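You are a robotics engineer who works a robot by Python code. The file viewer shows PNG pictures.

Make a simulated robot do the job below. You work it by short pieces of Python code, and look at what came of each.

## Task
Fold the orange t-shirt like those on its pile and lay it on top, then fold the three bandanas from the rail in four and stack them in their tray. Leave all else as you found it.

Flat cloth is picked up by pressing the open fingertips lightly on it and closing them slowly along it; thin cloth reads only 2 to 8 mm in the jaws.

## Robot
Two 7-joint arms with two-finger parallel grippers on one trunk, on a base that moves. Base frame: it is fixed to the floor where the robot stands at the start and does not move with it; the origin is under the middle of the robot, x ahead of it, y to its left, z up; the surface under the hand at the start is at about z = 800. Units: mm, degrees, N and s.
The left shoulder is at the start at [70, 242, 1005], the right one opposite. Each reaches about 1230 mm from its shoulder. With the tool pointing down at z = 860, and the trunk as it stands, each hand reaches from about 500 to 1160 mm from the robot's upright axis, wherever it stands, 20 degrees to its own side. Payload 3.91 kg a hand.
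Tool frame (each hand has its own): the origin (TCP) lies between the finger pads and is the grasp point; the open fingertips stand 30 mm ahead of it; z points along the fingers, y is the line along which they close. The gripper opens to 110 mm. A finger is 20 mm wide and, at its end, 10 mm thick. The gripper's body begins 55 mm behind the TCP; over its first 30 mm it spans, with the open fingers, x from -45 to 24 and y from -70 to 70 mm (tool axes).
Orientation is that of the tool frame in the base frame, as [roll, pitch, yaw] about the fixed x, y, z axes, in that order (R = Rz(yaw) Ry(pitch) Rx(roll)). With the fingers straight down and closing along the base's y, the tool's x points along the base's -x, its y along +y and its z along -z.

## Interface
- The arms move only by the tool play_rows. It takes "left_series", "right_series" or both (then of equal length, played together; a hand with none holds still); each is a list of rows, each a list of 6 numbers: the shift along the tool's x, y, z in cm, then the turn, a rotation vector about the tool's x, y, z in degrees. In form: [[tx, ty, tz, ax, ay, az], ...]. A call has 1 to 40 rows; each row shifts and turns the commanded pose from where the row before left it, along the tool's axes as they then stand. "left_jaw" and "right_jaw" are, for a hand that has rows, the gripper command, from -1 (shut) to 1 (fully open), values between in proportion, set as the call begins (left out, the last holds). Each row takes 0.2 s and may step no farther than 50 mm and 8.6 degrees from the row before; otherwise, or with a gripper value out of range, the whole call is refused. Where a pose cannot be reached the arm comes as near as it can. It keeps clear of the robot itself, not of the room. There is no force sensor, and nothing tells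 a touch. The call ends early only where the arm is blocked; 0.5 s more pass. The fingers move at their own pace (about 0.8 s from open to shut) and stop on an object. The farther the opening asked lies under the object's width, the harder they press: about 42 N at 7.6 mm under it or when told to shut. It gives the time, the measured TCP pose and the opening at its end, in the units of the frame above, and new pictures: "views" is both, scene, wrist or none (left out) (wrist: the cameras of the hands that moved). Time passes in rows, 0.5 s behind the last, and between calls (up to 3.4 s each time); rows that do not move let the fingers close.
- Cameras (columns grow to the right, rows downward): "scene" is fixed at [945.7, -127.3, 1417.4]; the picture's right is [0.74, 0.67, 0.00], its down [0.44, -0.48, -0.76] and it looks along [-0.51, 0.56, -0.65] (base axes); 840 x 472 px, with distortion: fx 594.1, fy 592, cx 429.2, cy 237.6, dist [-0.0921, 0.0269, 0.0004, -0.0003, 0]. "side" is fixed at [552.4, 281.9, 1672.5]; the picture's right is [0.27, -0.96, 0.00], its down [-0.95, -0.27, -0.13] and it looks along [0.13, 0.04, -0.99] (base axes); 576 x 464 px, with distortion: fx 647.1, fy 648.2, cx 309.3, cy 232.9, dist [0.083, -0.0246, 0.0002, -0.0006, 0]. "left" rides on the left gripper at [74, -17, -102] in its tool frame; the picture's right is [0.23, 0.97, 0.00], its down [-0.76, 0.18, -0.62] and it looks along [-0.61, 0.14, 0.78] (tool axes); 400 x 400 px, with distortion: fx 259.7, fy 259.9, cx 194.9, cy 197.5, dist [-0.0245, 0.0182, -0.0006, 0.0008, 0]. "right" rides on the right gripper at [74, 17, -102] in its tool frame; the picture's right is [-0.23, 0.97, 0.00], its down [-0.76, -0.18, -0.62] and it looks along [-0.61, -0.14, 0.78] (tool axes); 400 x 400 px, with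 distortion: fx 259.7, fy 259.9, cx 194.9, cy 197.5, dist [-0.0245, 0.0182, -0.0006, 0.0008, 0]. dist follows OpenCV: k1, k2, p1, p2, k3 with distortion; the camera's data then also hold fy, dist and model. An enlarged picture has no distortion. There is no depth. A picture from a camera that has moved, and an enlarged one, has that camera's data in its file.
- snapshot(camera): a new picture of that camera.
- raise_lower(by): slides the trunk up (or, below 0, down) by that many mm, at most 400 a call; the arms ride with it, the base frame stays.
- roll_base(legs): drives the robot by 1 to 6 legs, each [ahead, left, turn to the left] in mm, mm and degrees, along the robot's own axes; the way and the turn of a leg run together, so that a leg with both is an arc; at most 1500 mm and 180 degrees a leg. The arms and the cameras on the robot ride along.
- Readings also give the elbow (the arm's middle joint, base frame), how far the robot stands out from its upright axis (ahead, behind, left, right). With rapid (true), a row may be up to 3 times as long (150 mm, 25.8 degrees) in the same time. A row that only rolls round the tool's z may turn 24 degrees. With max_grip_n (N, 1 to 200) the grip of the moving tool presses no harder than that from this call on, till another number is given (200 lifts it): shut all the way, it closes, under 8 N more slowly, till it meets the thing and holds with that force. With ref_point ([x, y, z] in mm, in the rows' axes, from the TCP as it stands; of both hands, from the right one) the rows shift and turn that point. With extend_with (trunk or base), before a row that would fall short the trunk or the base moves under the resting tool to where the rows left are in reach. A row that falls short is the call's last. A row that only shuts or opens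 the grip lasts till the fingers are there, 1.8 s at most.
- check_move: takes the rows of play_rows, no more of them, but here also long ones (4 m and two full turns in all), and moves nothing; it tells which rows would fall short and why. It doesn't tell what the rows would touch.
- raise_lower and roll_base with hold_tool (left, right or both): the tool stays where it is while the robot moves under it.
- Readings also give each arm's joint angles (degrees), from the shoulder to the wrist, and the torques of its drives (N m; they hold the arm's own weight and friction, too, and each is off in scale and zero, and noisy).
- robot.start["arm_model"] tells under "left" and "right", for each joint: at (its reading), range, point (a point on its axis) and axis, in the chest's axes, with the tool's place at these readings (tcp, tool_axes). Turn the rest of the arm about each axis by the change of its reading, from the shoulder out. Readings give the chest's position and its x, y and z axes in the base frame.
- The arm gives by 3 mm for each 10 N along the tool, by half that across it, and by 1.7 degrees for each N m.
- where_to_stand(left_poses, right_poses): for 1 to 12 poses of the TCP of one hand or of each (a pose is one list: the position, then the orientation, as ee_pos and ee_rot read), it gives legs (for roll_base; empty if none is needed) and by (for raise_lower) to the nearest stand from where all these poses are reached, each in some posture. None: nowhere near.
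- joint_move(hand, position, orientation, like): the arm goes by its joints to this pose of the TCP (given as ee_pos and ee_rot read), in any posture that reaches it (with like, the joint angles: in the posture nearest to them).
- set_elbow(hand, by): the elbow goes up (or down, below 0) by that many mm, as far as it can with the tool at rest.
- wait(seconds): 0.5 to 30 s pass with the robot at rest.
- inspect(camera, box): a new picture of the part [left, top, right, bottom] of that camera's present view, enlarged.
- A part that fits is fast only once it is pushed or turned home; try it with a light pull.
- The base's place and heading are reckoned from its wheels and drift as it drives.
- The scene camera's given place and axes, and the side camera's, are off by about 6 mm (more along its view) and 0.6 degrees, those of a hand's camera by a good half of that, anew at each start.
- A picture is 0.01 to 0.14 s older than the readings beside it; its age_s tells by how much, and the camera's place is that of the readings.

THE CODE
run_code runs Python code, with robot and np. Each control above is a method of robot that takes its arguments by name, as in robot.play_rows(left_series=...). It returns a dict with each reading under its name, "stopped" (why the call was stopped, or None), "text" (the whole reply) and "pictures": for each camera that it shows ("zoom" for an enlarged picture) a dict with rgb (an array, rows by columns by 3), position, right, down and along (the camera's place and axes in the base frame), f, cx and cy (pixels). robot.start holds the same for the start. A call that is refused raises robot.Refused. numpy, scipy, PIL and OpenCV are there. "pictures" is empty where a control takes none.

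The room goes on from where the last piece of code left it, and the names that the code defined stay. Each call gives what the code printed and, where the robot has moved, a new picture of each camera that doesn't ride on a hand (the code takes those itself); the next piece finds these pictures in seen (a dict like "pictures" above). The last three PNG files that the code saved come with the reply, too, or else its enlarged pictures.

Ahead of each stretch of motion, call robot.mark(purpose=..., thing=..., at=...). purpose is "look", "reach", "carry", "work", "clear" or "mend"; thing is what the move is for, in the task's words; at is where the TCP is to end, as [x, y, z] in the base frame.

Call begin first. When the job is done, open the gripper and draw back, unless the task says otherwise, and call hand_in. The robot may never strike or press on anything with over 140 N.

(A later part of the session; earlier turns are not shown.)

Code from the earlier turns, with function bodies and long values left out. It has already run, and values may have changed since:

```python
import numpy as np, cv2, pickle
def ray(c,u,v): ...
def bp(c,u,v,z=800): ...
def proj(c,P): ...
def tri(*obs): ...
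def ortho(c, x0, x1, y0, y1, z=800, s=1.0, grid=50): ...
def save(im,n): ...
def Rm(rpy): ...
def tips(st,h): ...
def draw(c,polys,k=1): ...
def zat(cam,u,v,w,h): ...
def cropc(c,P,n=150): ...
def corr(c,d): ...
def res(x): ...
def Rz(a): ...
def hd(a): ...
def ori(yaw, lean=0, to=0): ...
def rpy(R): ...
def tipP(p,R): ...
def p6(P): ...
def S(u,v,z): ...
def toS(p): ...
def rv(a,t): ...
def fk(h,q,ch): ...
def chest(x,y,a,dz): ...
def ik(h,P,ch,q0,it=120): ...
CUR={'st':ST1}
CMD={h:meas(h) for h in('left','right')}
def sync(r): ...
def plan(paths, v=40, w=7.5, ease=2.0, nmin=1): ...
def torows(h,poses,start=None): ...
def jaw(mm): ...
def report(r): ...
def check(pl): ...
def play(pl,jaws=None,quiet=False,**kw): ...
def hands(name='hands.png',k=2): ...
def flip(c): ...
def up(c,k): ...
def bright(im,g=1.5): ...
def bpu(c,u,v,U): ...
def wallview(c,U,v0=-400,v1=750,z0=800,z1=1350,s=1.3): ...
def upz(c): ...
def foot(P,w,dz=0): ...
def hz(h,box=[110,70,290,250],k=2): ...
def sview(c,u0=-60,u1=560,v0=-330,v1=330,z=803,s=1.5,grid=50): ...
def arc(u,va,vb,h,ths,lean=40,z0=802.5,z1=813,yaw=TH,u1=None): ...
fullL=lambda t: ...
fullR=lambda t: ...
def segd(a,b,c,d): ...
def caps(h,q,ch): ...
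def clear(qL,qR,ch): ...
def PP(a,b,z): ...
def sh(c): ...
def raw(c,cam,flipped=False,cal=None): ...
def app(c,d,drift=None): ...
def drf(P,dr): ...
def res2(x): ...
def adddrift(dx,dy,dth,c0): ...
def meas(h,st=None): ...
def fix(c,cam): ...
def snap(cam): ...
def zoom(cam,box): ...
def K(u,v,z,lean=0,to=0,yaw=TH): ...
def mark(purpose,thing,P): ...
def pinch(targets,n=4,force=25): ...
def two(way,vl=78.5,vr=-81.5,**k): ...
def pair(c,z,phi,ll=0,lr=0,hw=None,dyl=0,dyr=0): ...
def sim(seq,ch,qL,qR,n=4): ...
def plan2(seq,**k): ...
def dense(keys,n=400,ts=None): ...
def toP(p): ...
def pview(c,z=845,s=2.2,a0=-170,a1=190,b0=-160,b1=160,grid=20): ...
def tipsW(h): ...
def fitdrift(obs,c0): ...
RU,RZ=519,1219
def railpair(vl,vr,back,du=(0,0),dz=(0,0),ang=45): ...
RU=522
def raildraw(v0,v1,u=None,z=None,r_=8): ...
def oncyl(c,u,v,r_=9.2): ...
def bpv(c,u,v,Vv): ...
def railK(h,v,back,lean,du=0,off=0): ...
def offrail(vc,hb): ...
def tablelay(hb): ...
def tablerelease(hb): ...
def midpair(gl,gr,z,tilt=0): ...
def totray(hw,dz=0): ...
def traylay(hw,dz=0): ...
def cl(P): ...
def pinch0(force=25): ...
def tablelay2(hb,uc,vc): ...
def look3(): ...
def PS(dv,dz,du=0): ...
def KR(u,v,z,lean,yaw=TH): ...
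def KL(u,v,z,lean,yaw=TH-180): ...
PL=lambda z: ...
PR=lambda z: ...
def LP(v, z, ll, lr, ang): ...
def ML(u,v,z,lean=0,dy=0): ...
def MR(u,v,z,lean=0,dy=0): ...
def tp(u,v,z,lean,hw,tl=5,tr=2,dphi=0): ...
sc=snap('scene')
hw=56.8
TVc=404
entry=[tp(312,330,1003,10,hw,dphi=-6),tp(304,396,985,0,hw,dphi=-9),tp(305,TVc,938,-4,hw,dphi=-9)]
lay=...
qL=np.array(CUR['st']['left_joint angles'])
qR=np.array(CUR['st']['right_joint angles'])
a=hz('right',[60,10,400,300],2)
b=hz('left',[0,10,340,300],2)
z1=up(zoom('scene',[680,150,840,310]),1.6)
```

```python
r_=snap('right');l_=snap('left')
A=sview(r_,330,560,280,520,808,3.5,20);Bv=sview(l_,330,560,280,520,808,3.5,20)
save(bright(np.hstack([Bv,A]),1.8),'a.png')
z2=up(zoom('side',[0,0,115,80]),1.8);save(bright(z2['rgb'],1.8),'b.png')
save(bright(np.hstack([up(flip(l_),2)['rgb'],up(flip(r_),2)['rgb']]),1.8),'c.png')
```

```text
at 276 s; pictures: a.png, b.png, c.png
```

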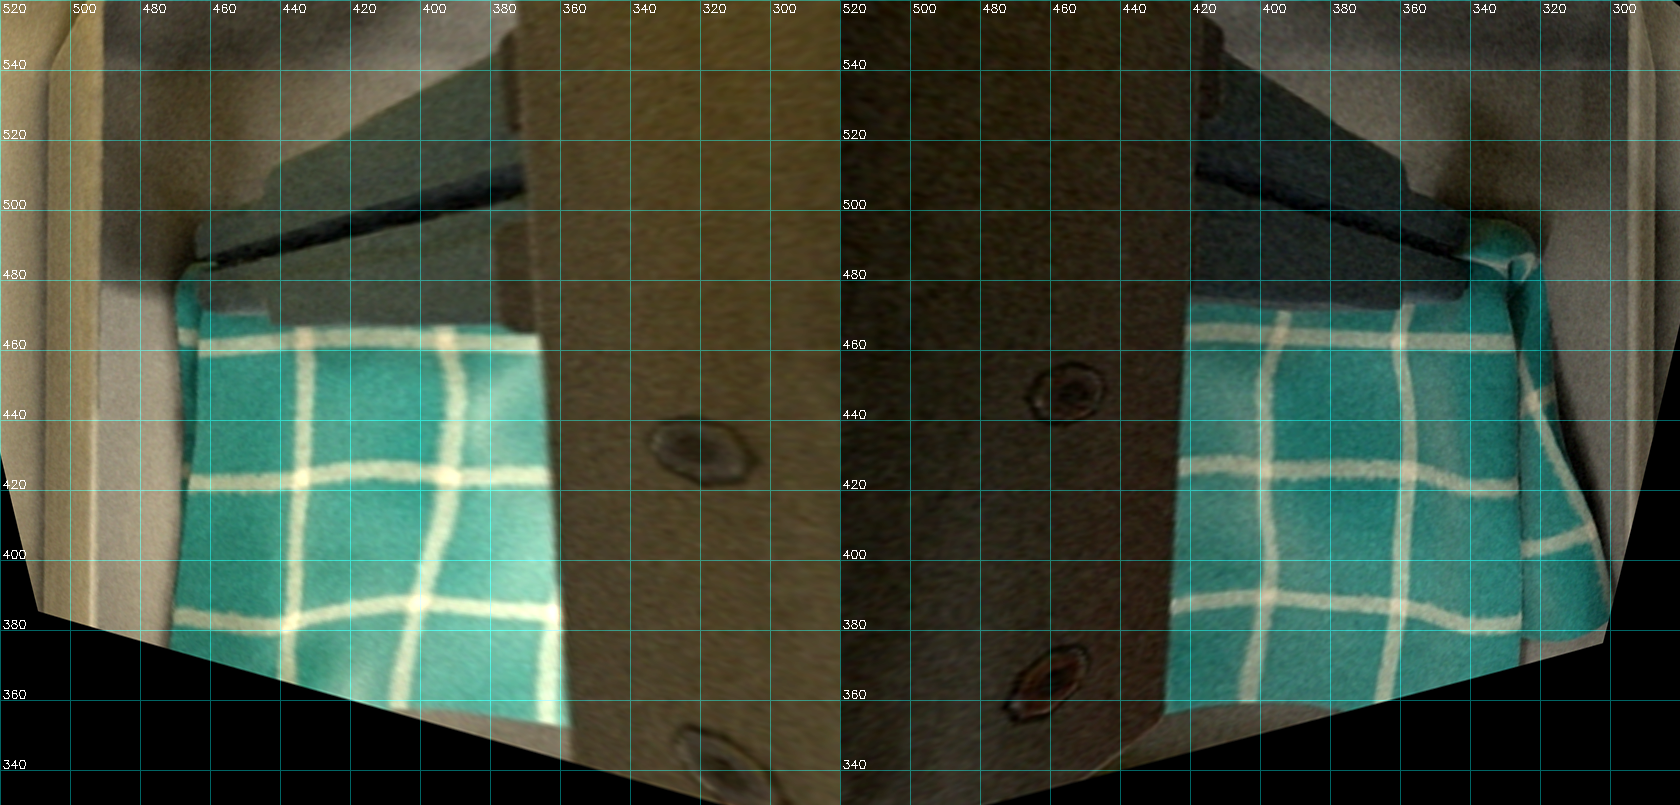

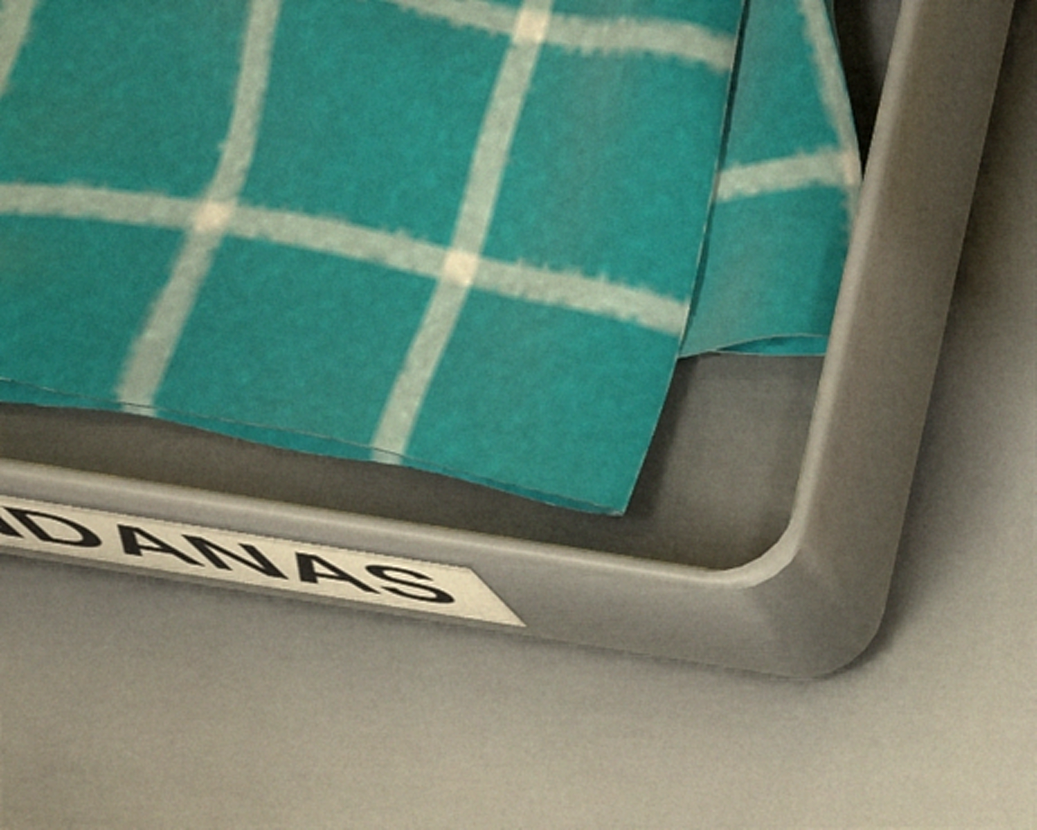

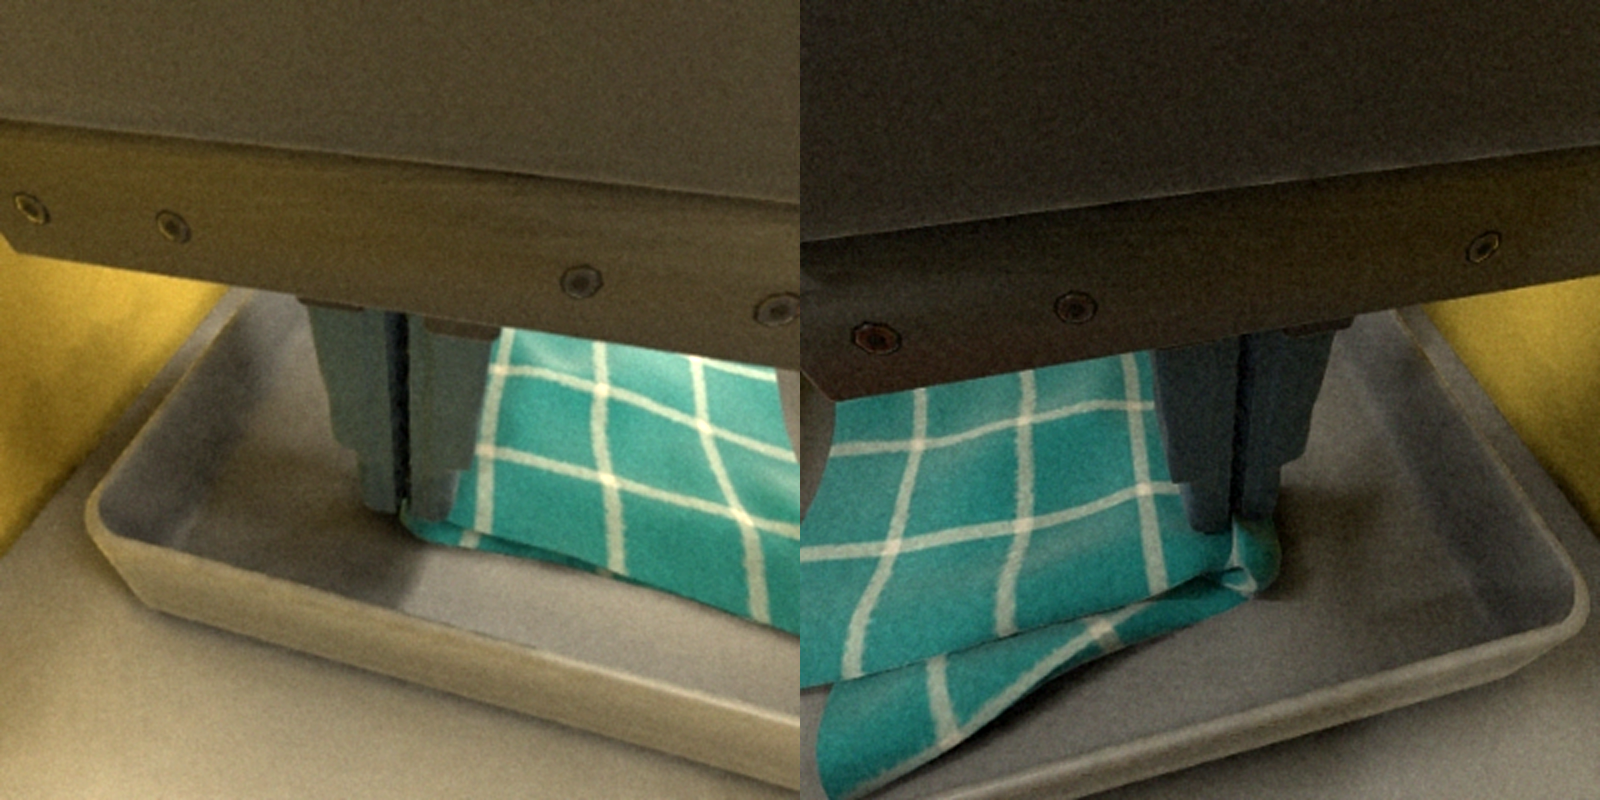

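```python
seq=[tp(492,398,813,-3,hw),tp(500,386,810,-2,hw)]
play(plan2(seq,v=7,w=8,ease=1))
r_=snap('right');l_=snap('left')
A=sview(r_,330,560,280,520,808,3.5,20);Bv=sview(l_,330,560,280,520,808,3.5,20)
save(bright(np.hstack([Bv,A]),1.8),'a.png')
z2=up(zoom('side',[0,0,115,80]),1.8);save(bright(z2['rgb'],1.8),'b.png')
a=hz('right',[120,40,340,260],2);b=hz('left',[60,40,280,260],2)
save(bright(np.hstack([b['rgb'],a['rgb']]),1.8),'c.png')
```

```text
t 277.0 stopped None
  left tip [945.3 828.  809.7] err [ 0.3 -0.4 -0.3] 0.1 w 2.7 q [ 72.   8. -92.  32.  89. -73. -88.] elb [463.0, 782.0, 1199.0]
  right tip [959.8 715.  810.3] err [ 1.5 -0.6  0.3] 0.4 w 2.0 q [ 67.  10. -83.  47.  74. -76. -30.] elb [744.0, 277.0, 1167.0]
at 277 s; pictures: scene, side, a.png, b.png, c.png
```

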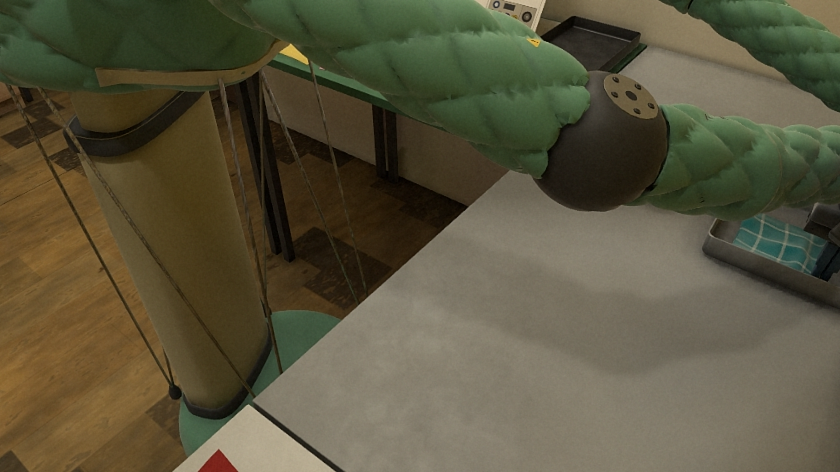

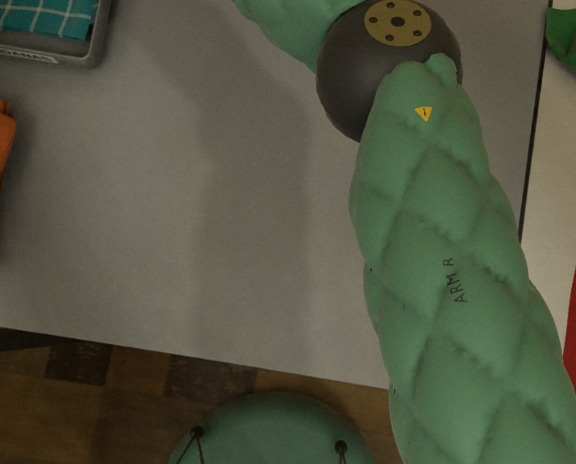

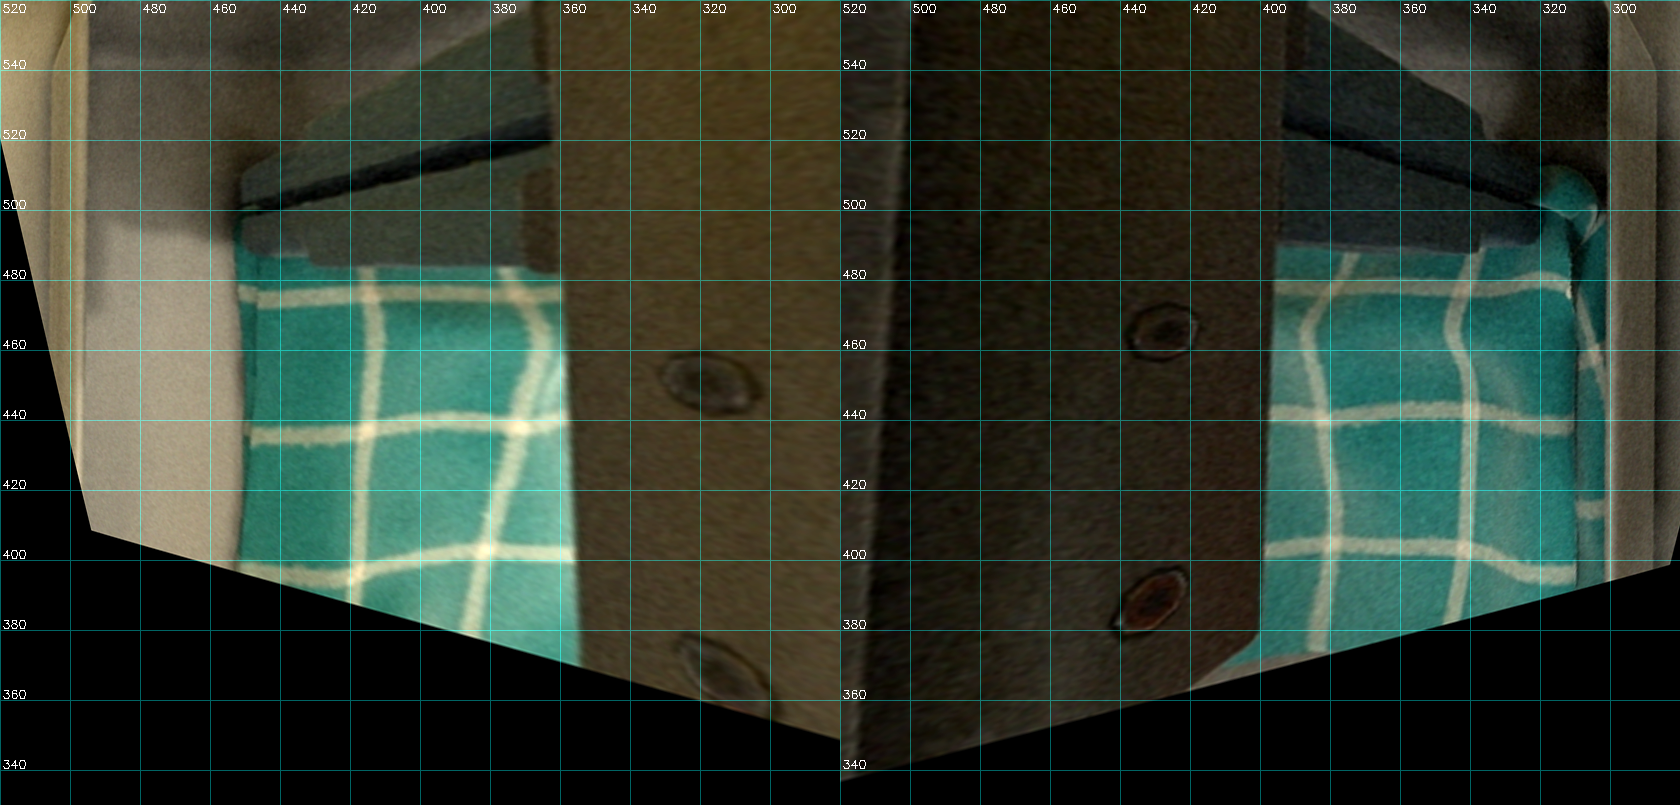

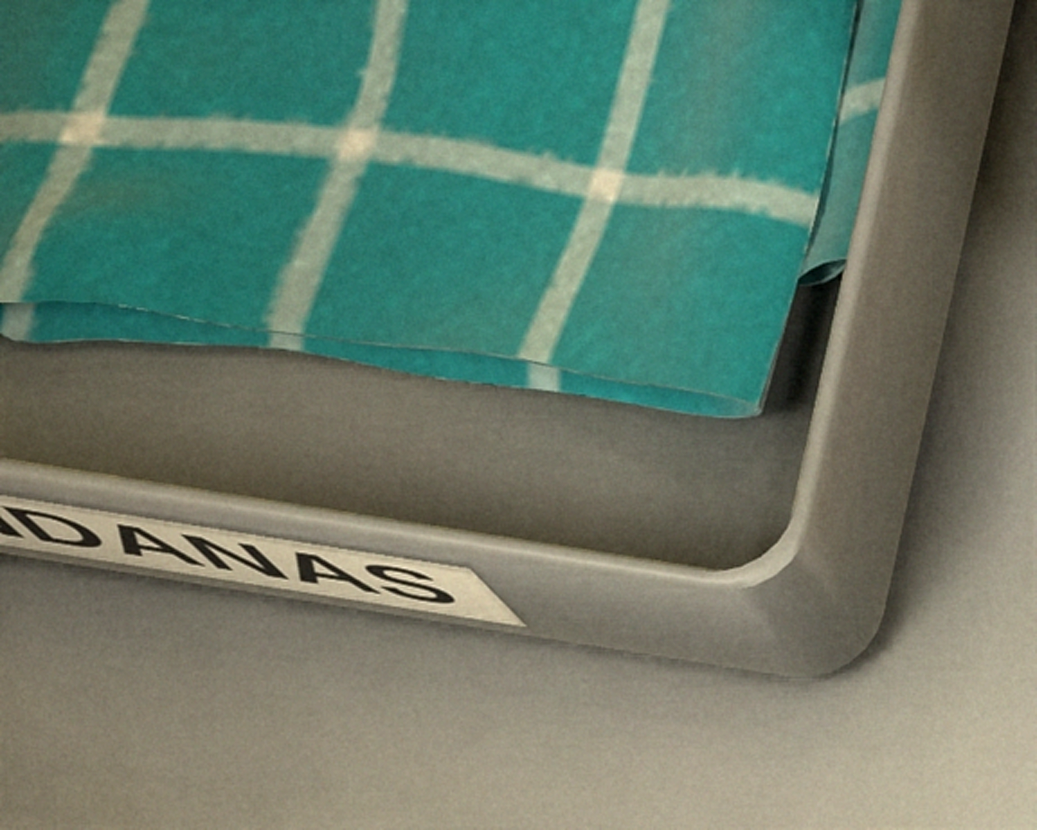

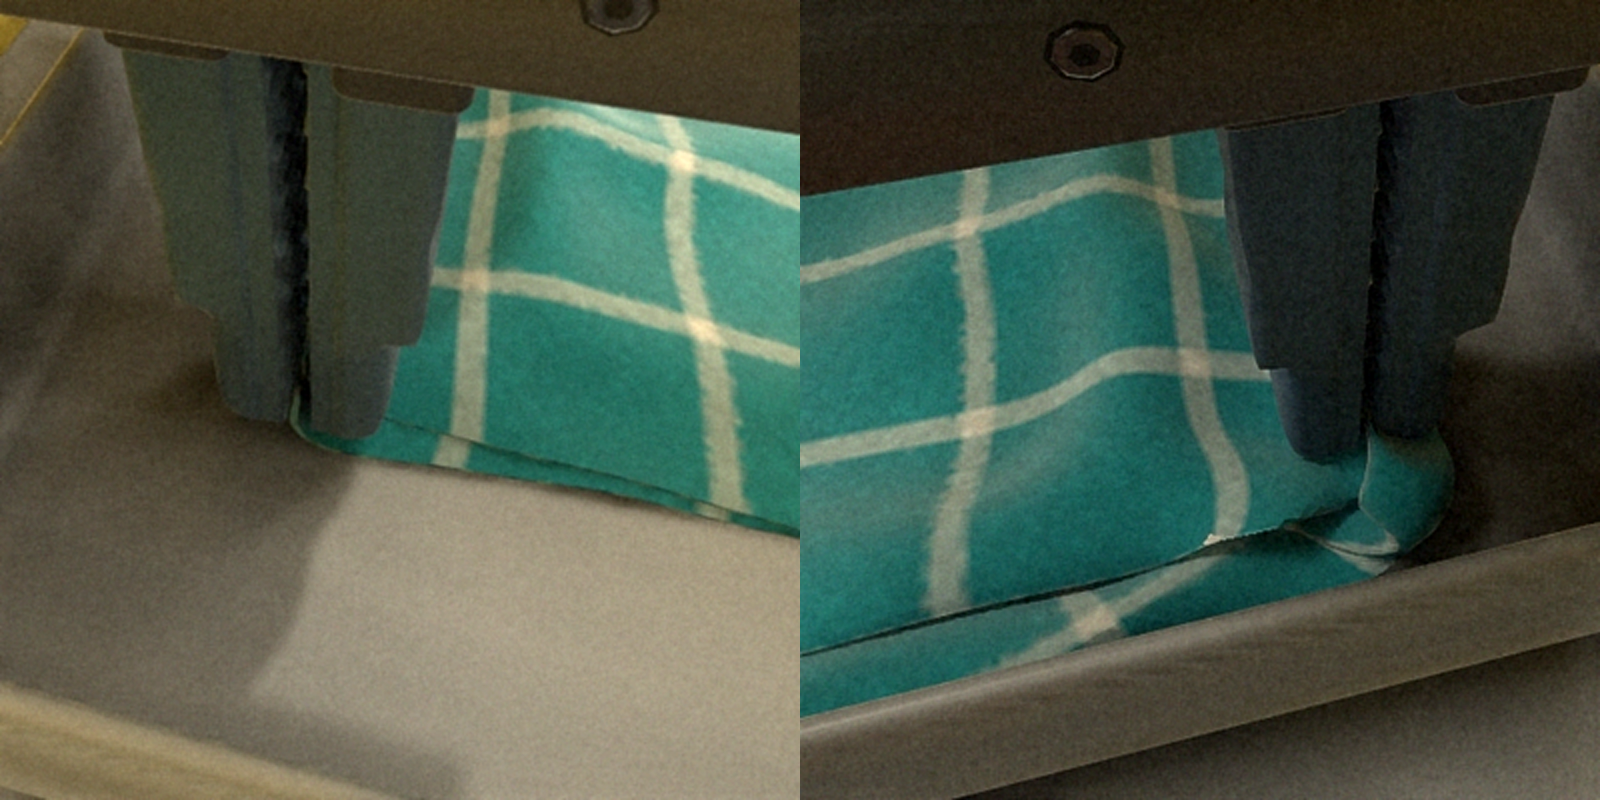

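```python
seq0=[tp(500,386,813,-2,hw),tp(500,386,814,-1,hw)]
pl0={'left':[a for a,b in seq0],'right':[b for a,b in seq0]}
keep=dict(CMD);CMD['left'],CMD['right']=seq0[-1]
seq=[tp(512,386,820,5,hw),tp(521,386,830,10,hw),tp(515,386,865,14,hw+4),tp(470,380,925,20,hw+14)]
pl1=plan2(seq,v=25,w=8,ease=1.5);CMD.update(keep)
pl={h:pl0[h]+pl1[h] for h in pl0}
c=check(pl)
if 'every row' in c['text']:
    mark('clear','teal bandana',seq[-1][0])
    play(pl,{'left':20,'right':20})
    r_=snap('right');l_=snap('left')
    A=sview(r_,330,560,280,520,808,3.5,20);Bv=sview(l_,330,560,280,520,808,3.5,20)
    save(bright(np.hstack([Bv,A]),1.8),'a.png')
    z2=up(zoom('side',[0,0,115,80]),1.8);save(bright(z2['rgb'],1.8),'b.png')
    z1=up(zoom('scene',[690,170,840,310]),1.6);save(bright(z1['rgb'],1.8),'c.png')
```

```text
10 rows: every row is in reach
t 280.0 stopped None
  left tip [914.7 833.  924.7] err [ 0.3  0.2 -0.3] 0.2 w 19.9 q [ 78.  28. -95.  71.  79. -56. -68.] elb [341.0, 929.0, 1263.0]
  right tip [931.3 692.6 925.2] err [0.3 0.4 0.2] 0.2 w 19.9 q [ 74.  21. -90.  78.  55. -77.  -5.] elb [795.0, 188.0, 1225.0]
at 280 s; pictures: scene, side, a.png, b.png, c.png
```

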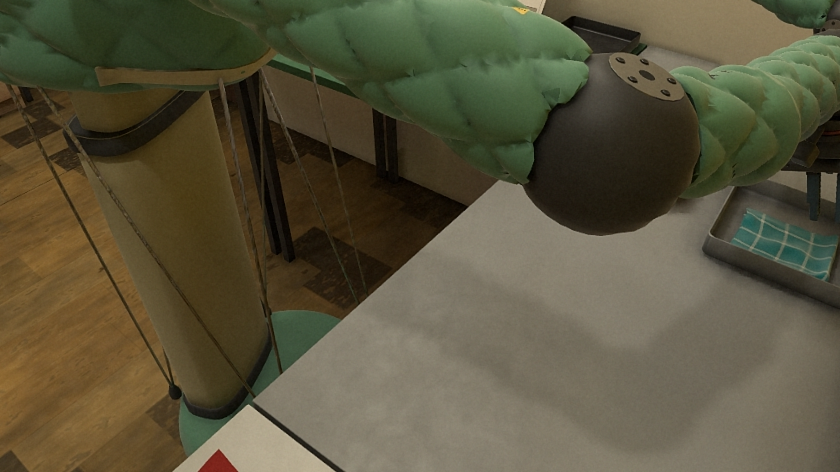

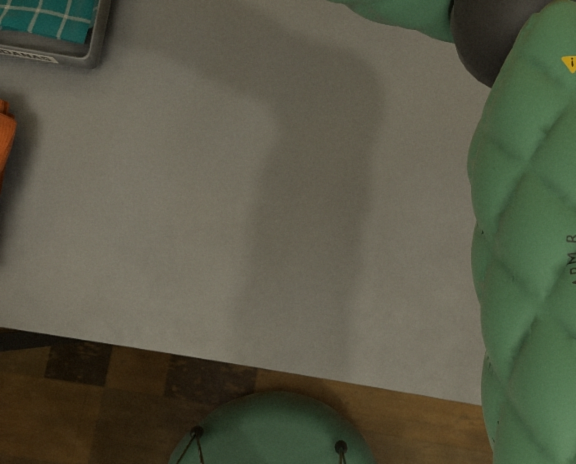

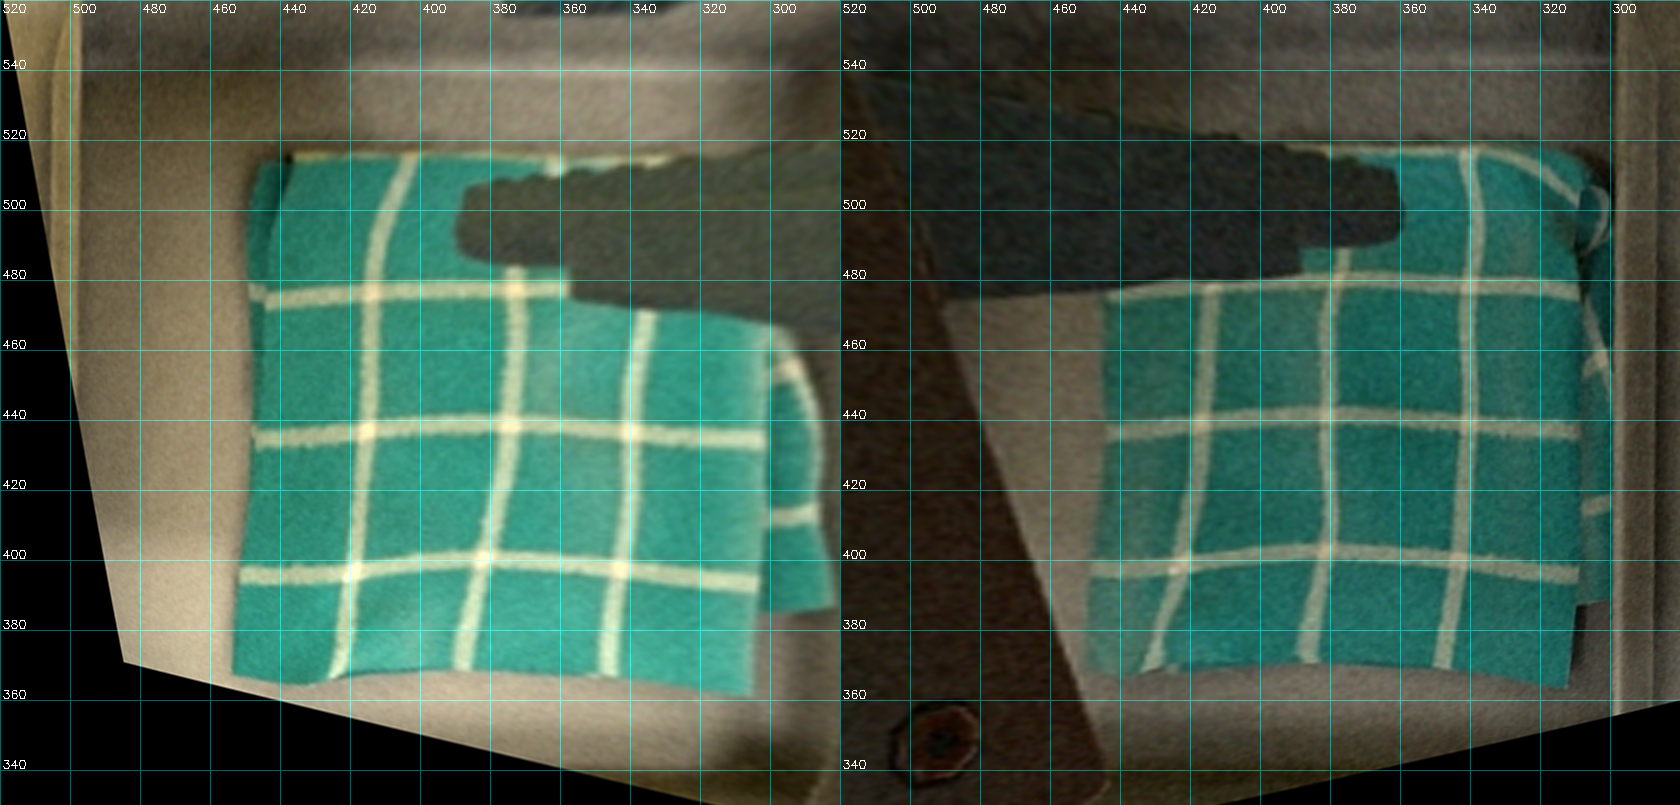

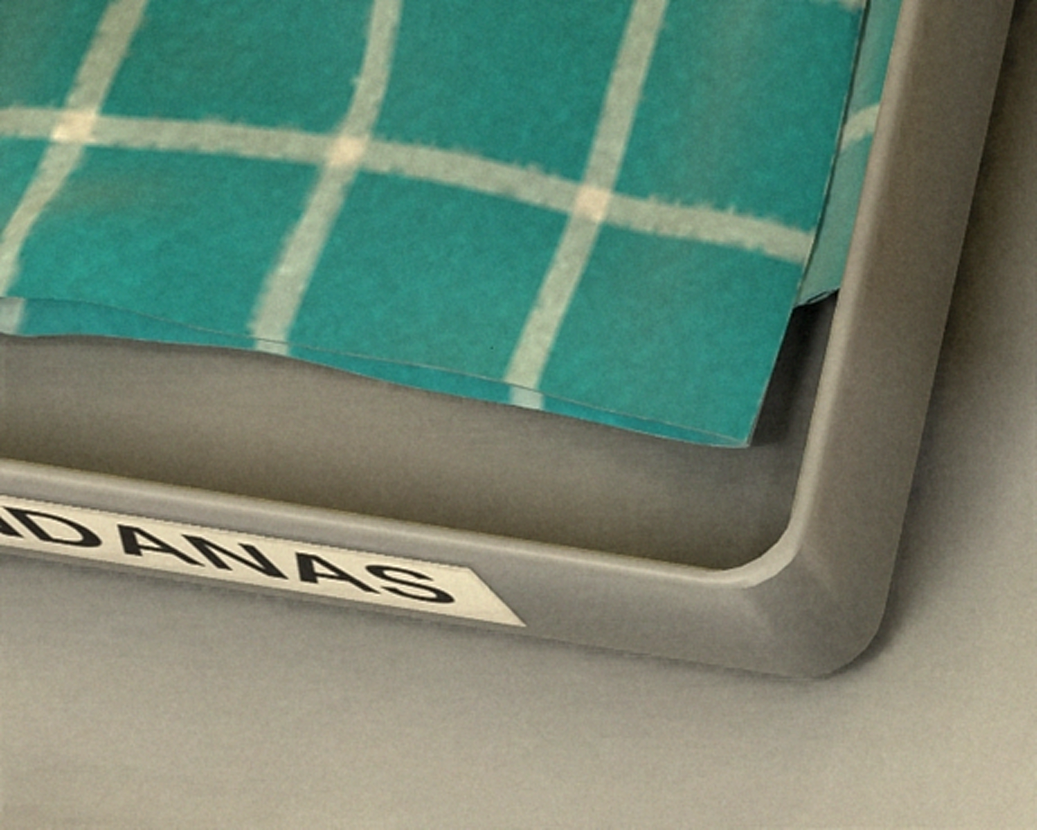

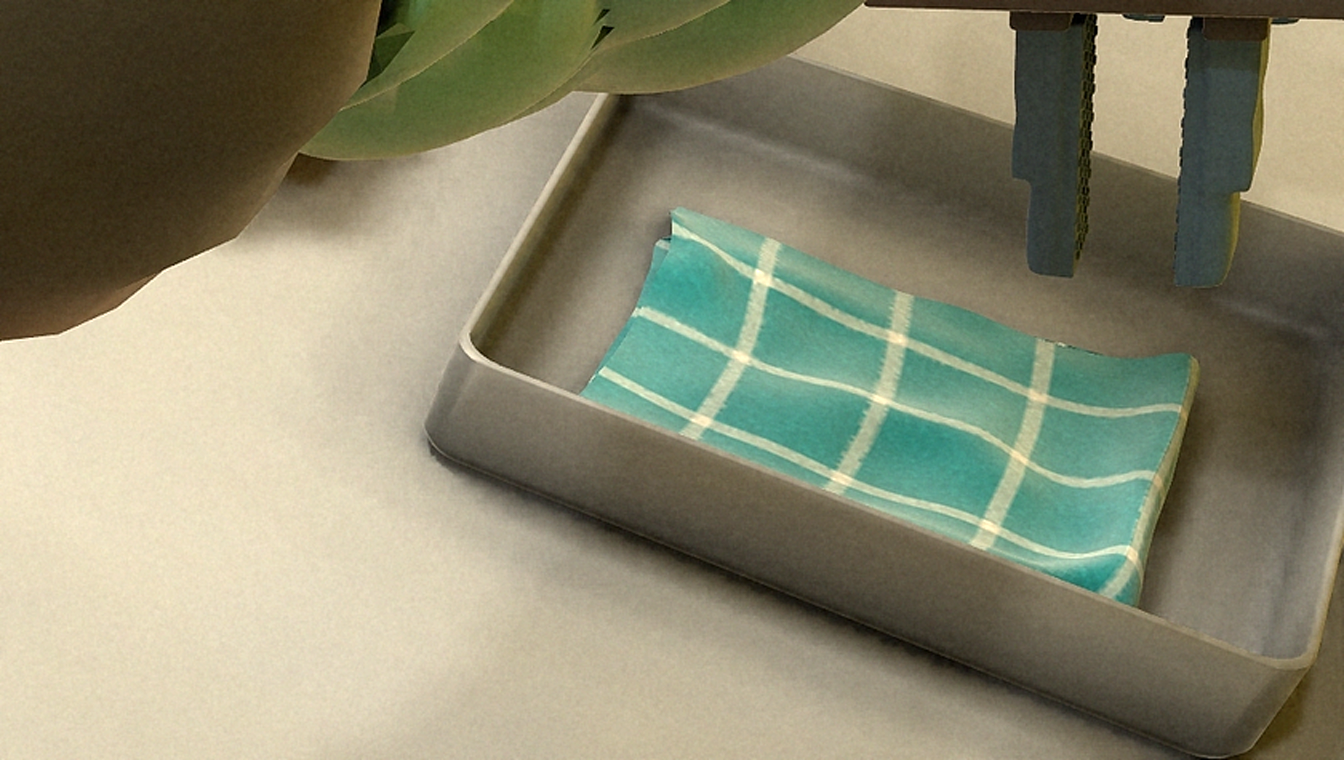

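```python
def RP(u,v,z,lean,hw): return tp(u,v,z,lean,hw,0,0)
seq=[RP(405,300,1030,28,85),RP(385,160,1190,38,105),RP(420,62,1285,45,113),railpair(162,-65,45)]
pl=plan2(seq,v=48,w=8);c=check(pl)
qL=np.array(CUR['st']['left_joint angles']);qR=np.array(CUR['st']['right_joint angles'])
sim(seq,chest(101,248,30.3,369),qL,qR)
print(CUR['st']['chest position'])
```

```text
15 rows: every row is in reach
   [ 77.  33. -88.  92.  61. -63. -50.] 0 0 [ 301.  954. 1269.] [ 80.  33. -94. 101.  52. -85.   6.] 0 0 [ 819.   85. 1292.] clear 74
   [ 84.  30. -83. 105.  55. -71. -35.] 0 0 [ 335.  943. 1324.] [ 93.  51. -95. 122.  53. -90.   6.] 0 0 [ 803.  -82. 1392.] clear 114
   [ 90.  22. -83. 103.  53. -73. -29.] 0 0 [ 401.  895. 1378.] [ 98.  63. -91. 125.  52. -89.  -5.] 0 0 [ 757. -189. 1413.] clear 130
   [ 87.  16. -83.  92.  51. -69. -33.] 0 0 [ 439.  857. 1354.] [ 92.  63. -88. 117.  48. -83. -10.] 0 0 [ 759. -189. 1383.] clear 131
[115.8, 256.7, 1371.0]
at 280 s; pictures: scene, side
```

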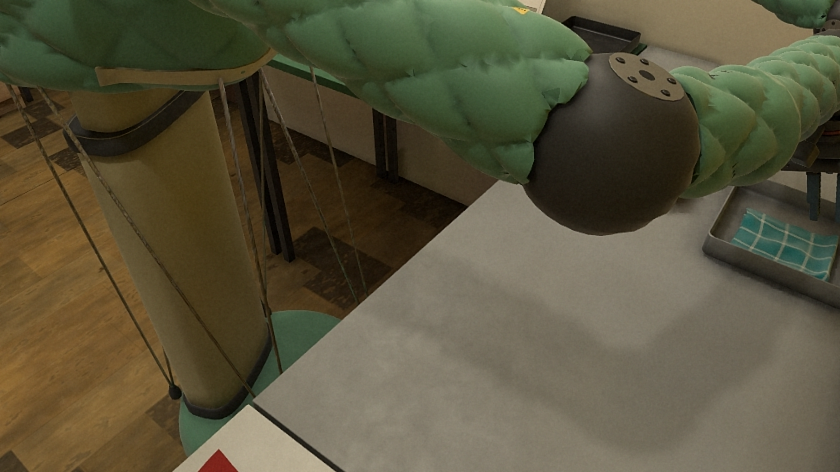

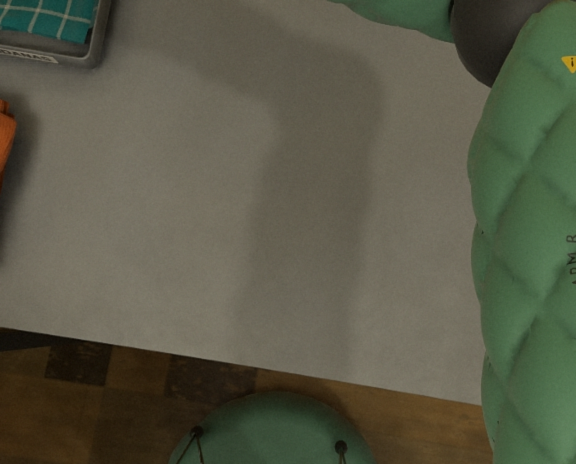

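```python
mark('reach','purple bandana',railpair(162,-65,-9)[0])
play(pl,{'left':36,'right':36},max_grip_n=40)
a=hz('right',[90,40,310,260],2);b=hz('left',[90,40,310,260],2)
save(bright(np.hstack([draw(b,raildraw(162,120)),draw(a,raildraw(-65,-20))]),1.6),'a.png')
hands('b.png')
```

```text
t 284.3 stopped None
  left tip [ 970.3  549.1 1249.6] err [ 2.   0.6 -1.1] 0.4 w 35.9 q [ 93.  18. -89.  94.  54. -66. -28.] elb [426.0, 870.0, 1401.0]
  right tip [ 997.9  324.4 1248.6] err [ 2.8  1.3 -2.2] 0.2 w 35.9 q [ 90.  62. -85. 119.  48. -85. -11.] elb [764.0, -181.0, 1375.0]
at 284 s; pictures: scene, side, a.png, b.png
```

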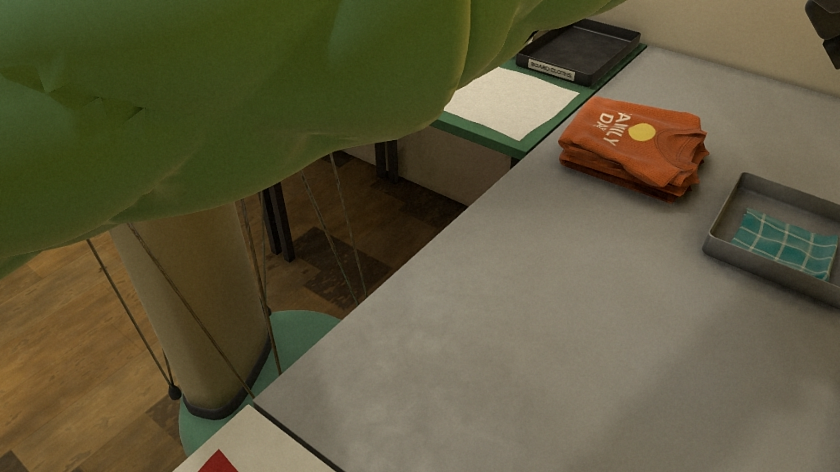

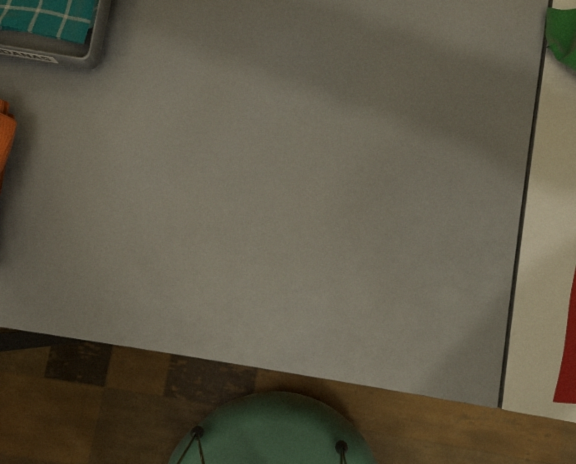

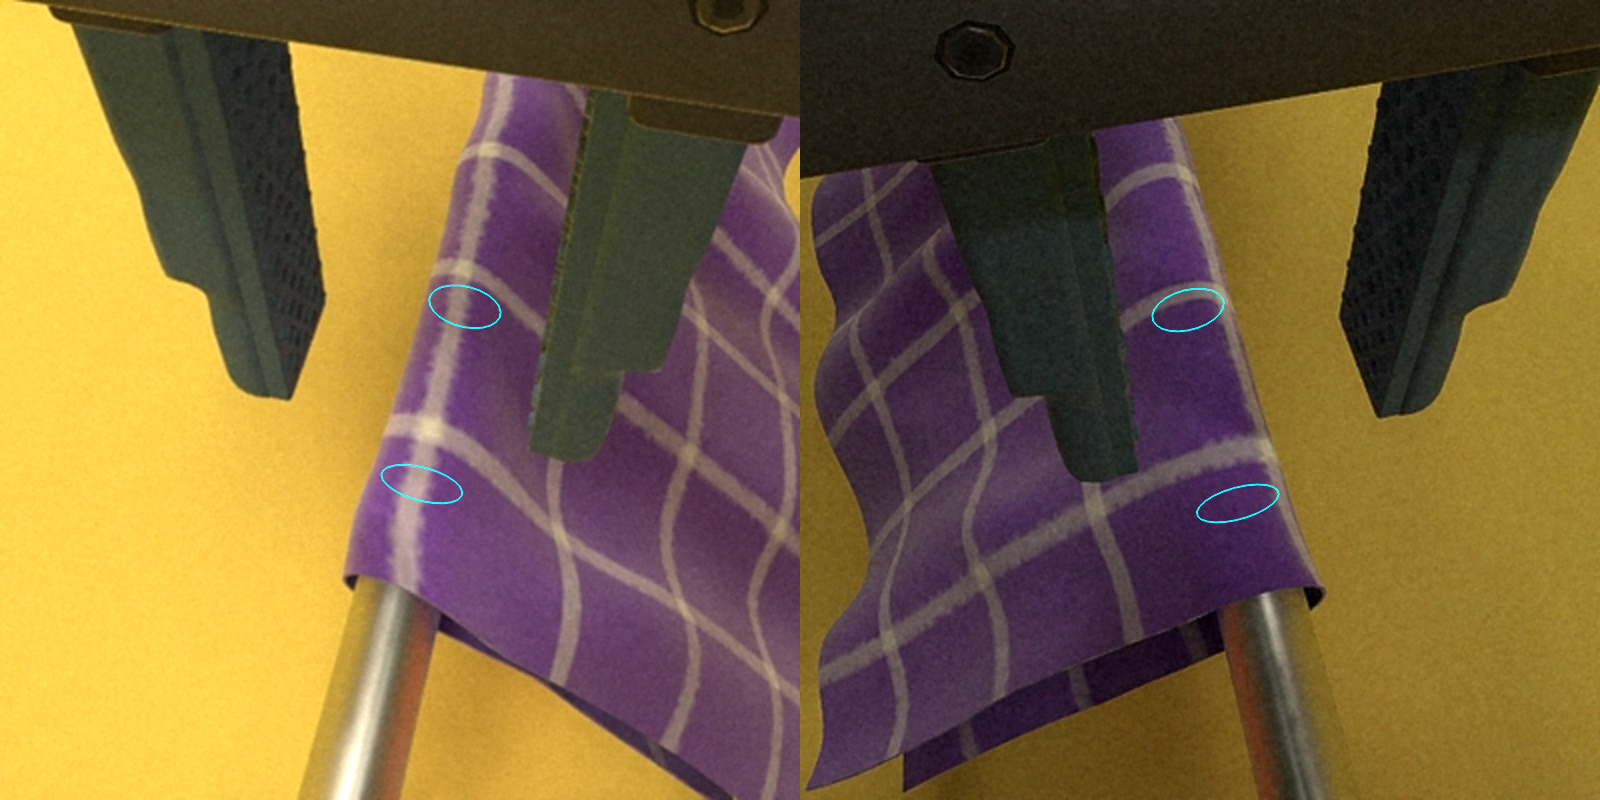

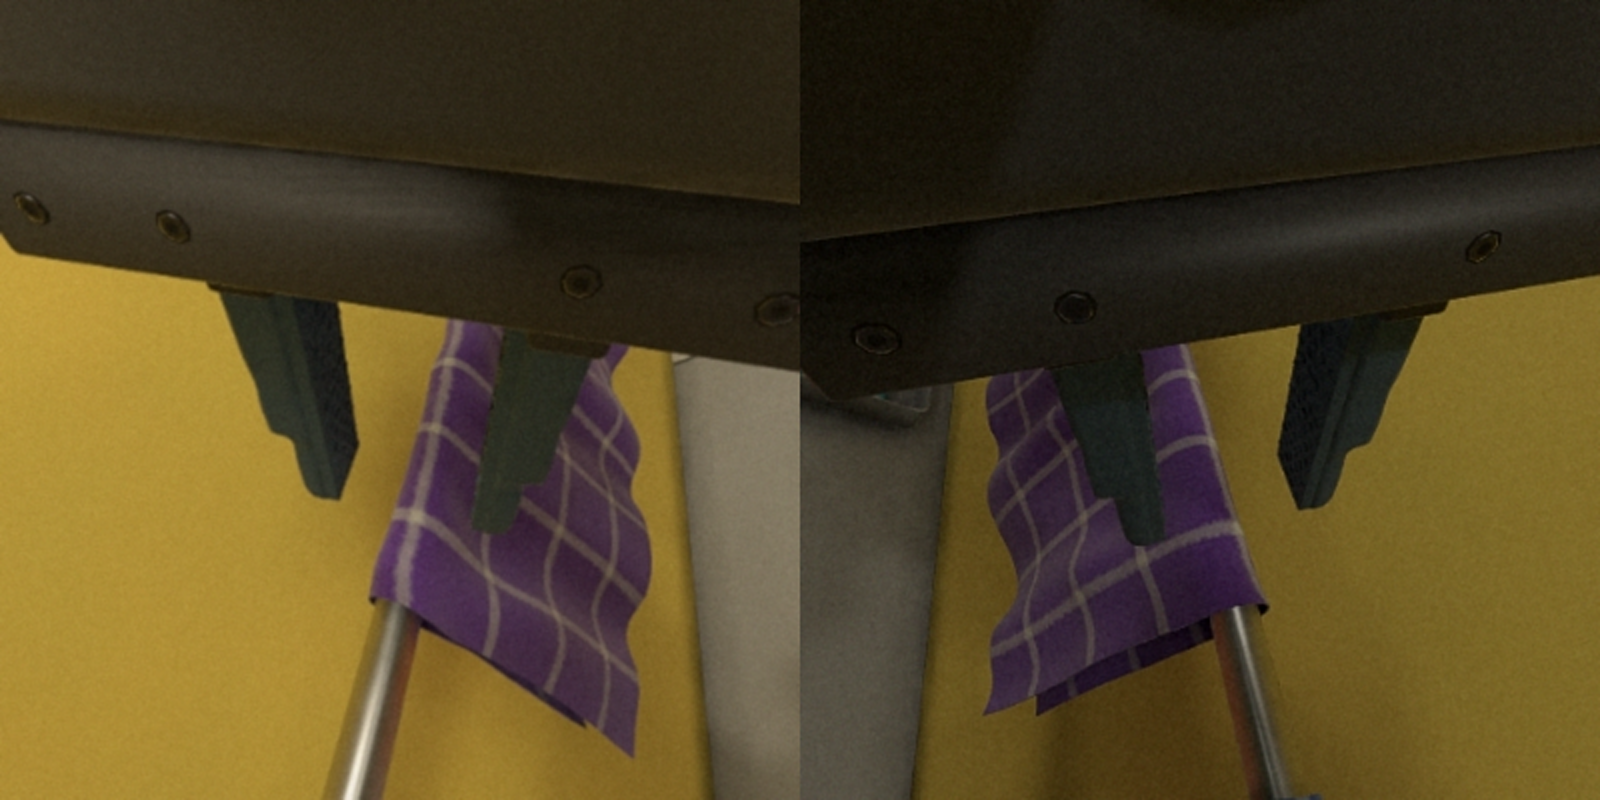

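```python
print('L');
for q in [(404,580),(410,510),(428,430),(458,268),(485,150)]: print(q,oncyl(b,*q))
print('R')
for q in [(515,575),(465,452),(420,300),(385,175)]: print(q,oncyl(a,*q))
a2=hz('right',[120,60,240,180],2);b2=hz('left',[150,60,270,180],2)
def rl(c,v0,v1):
    return [np.array([S(RU+8*np.cos(t),v0,RZ+8*np.sin(t)) for t in np.linspace(0,2*np.pi,24)]) for v0 in (v0,v1)]
save(bright(np.hstack([draw(b2,rl(b2,195,215)),draw(a2,rl(a2,-97,-120))]),1.8),'a.png')
for q in [(1270,1510)]: pass
L=hands('b.png')
for c_,pts_ in ((flip(L[0]),[(635,757),(585,725)]),(flip(L[1]),[(184,713),(236,714)])):
    for q in pts_: print(q,[bpu(c_,q[0]/2,q[1]/2,u_).round() for u_ in (505,515,530)])
```

```text
L
(404, 580) v 183.2 angle from front 33 
(410, 510) v 171.1 angle from front 45 
(428, 430) v 155.1 angle from front 47 
(458, 268) v 116.4 angle from front 60 
(485, 150) v 80.6 angle from front 65 
R
(515, 575) v -81.7 angle from front 125 miss
(465, 452) v -58.8 angle from front 93 
(420, 300) v -23.3 angle from front 89 
(385, 175) v 13.2 angle from front 91 
(635, 757) [array([ 979.,  584., 1095.]), array([ 989.,  582., 1075.]), array([1005.,  579., 1044.])]
(585, 725) [array([ 979.,  582., 1132.]), array([ 990.,  580., 1115.]), array([1005.,  576., 1090.])]
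(184, 713) [array([1011.,  312., 1088.]), array([1021.,  318., 1068.]), array([1035.,  327., 1038.])]
(236, 714) [array([1013.,  301., 1129.]), array([1022.,  306., 1112.]), array([1036.,  313., 1087.])]
at 284 s; pictures: a.png, b.png
```

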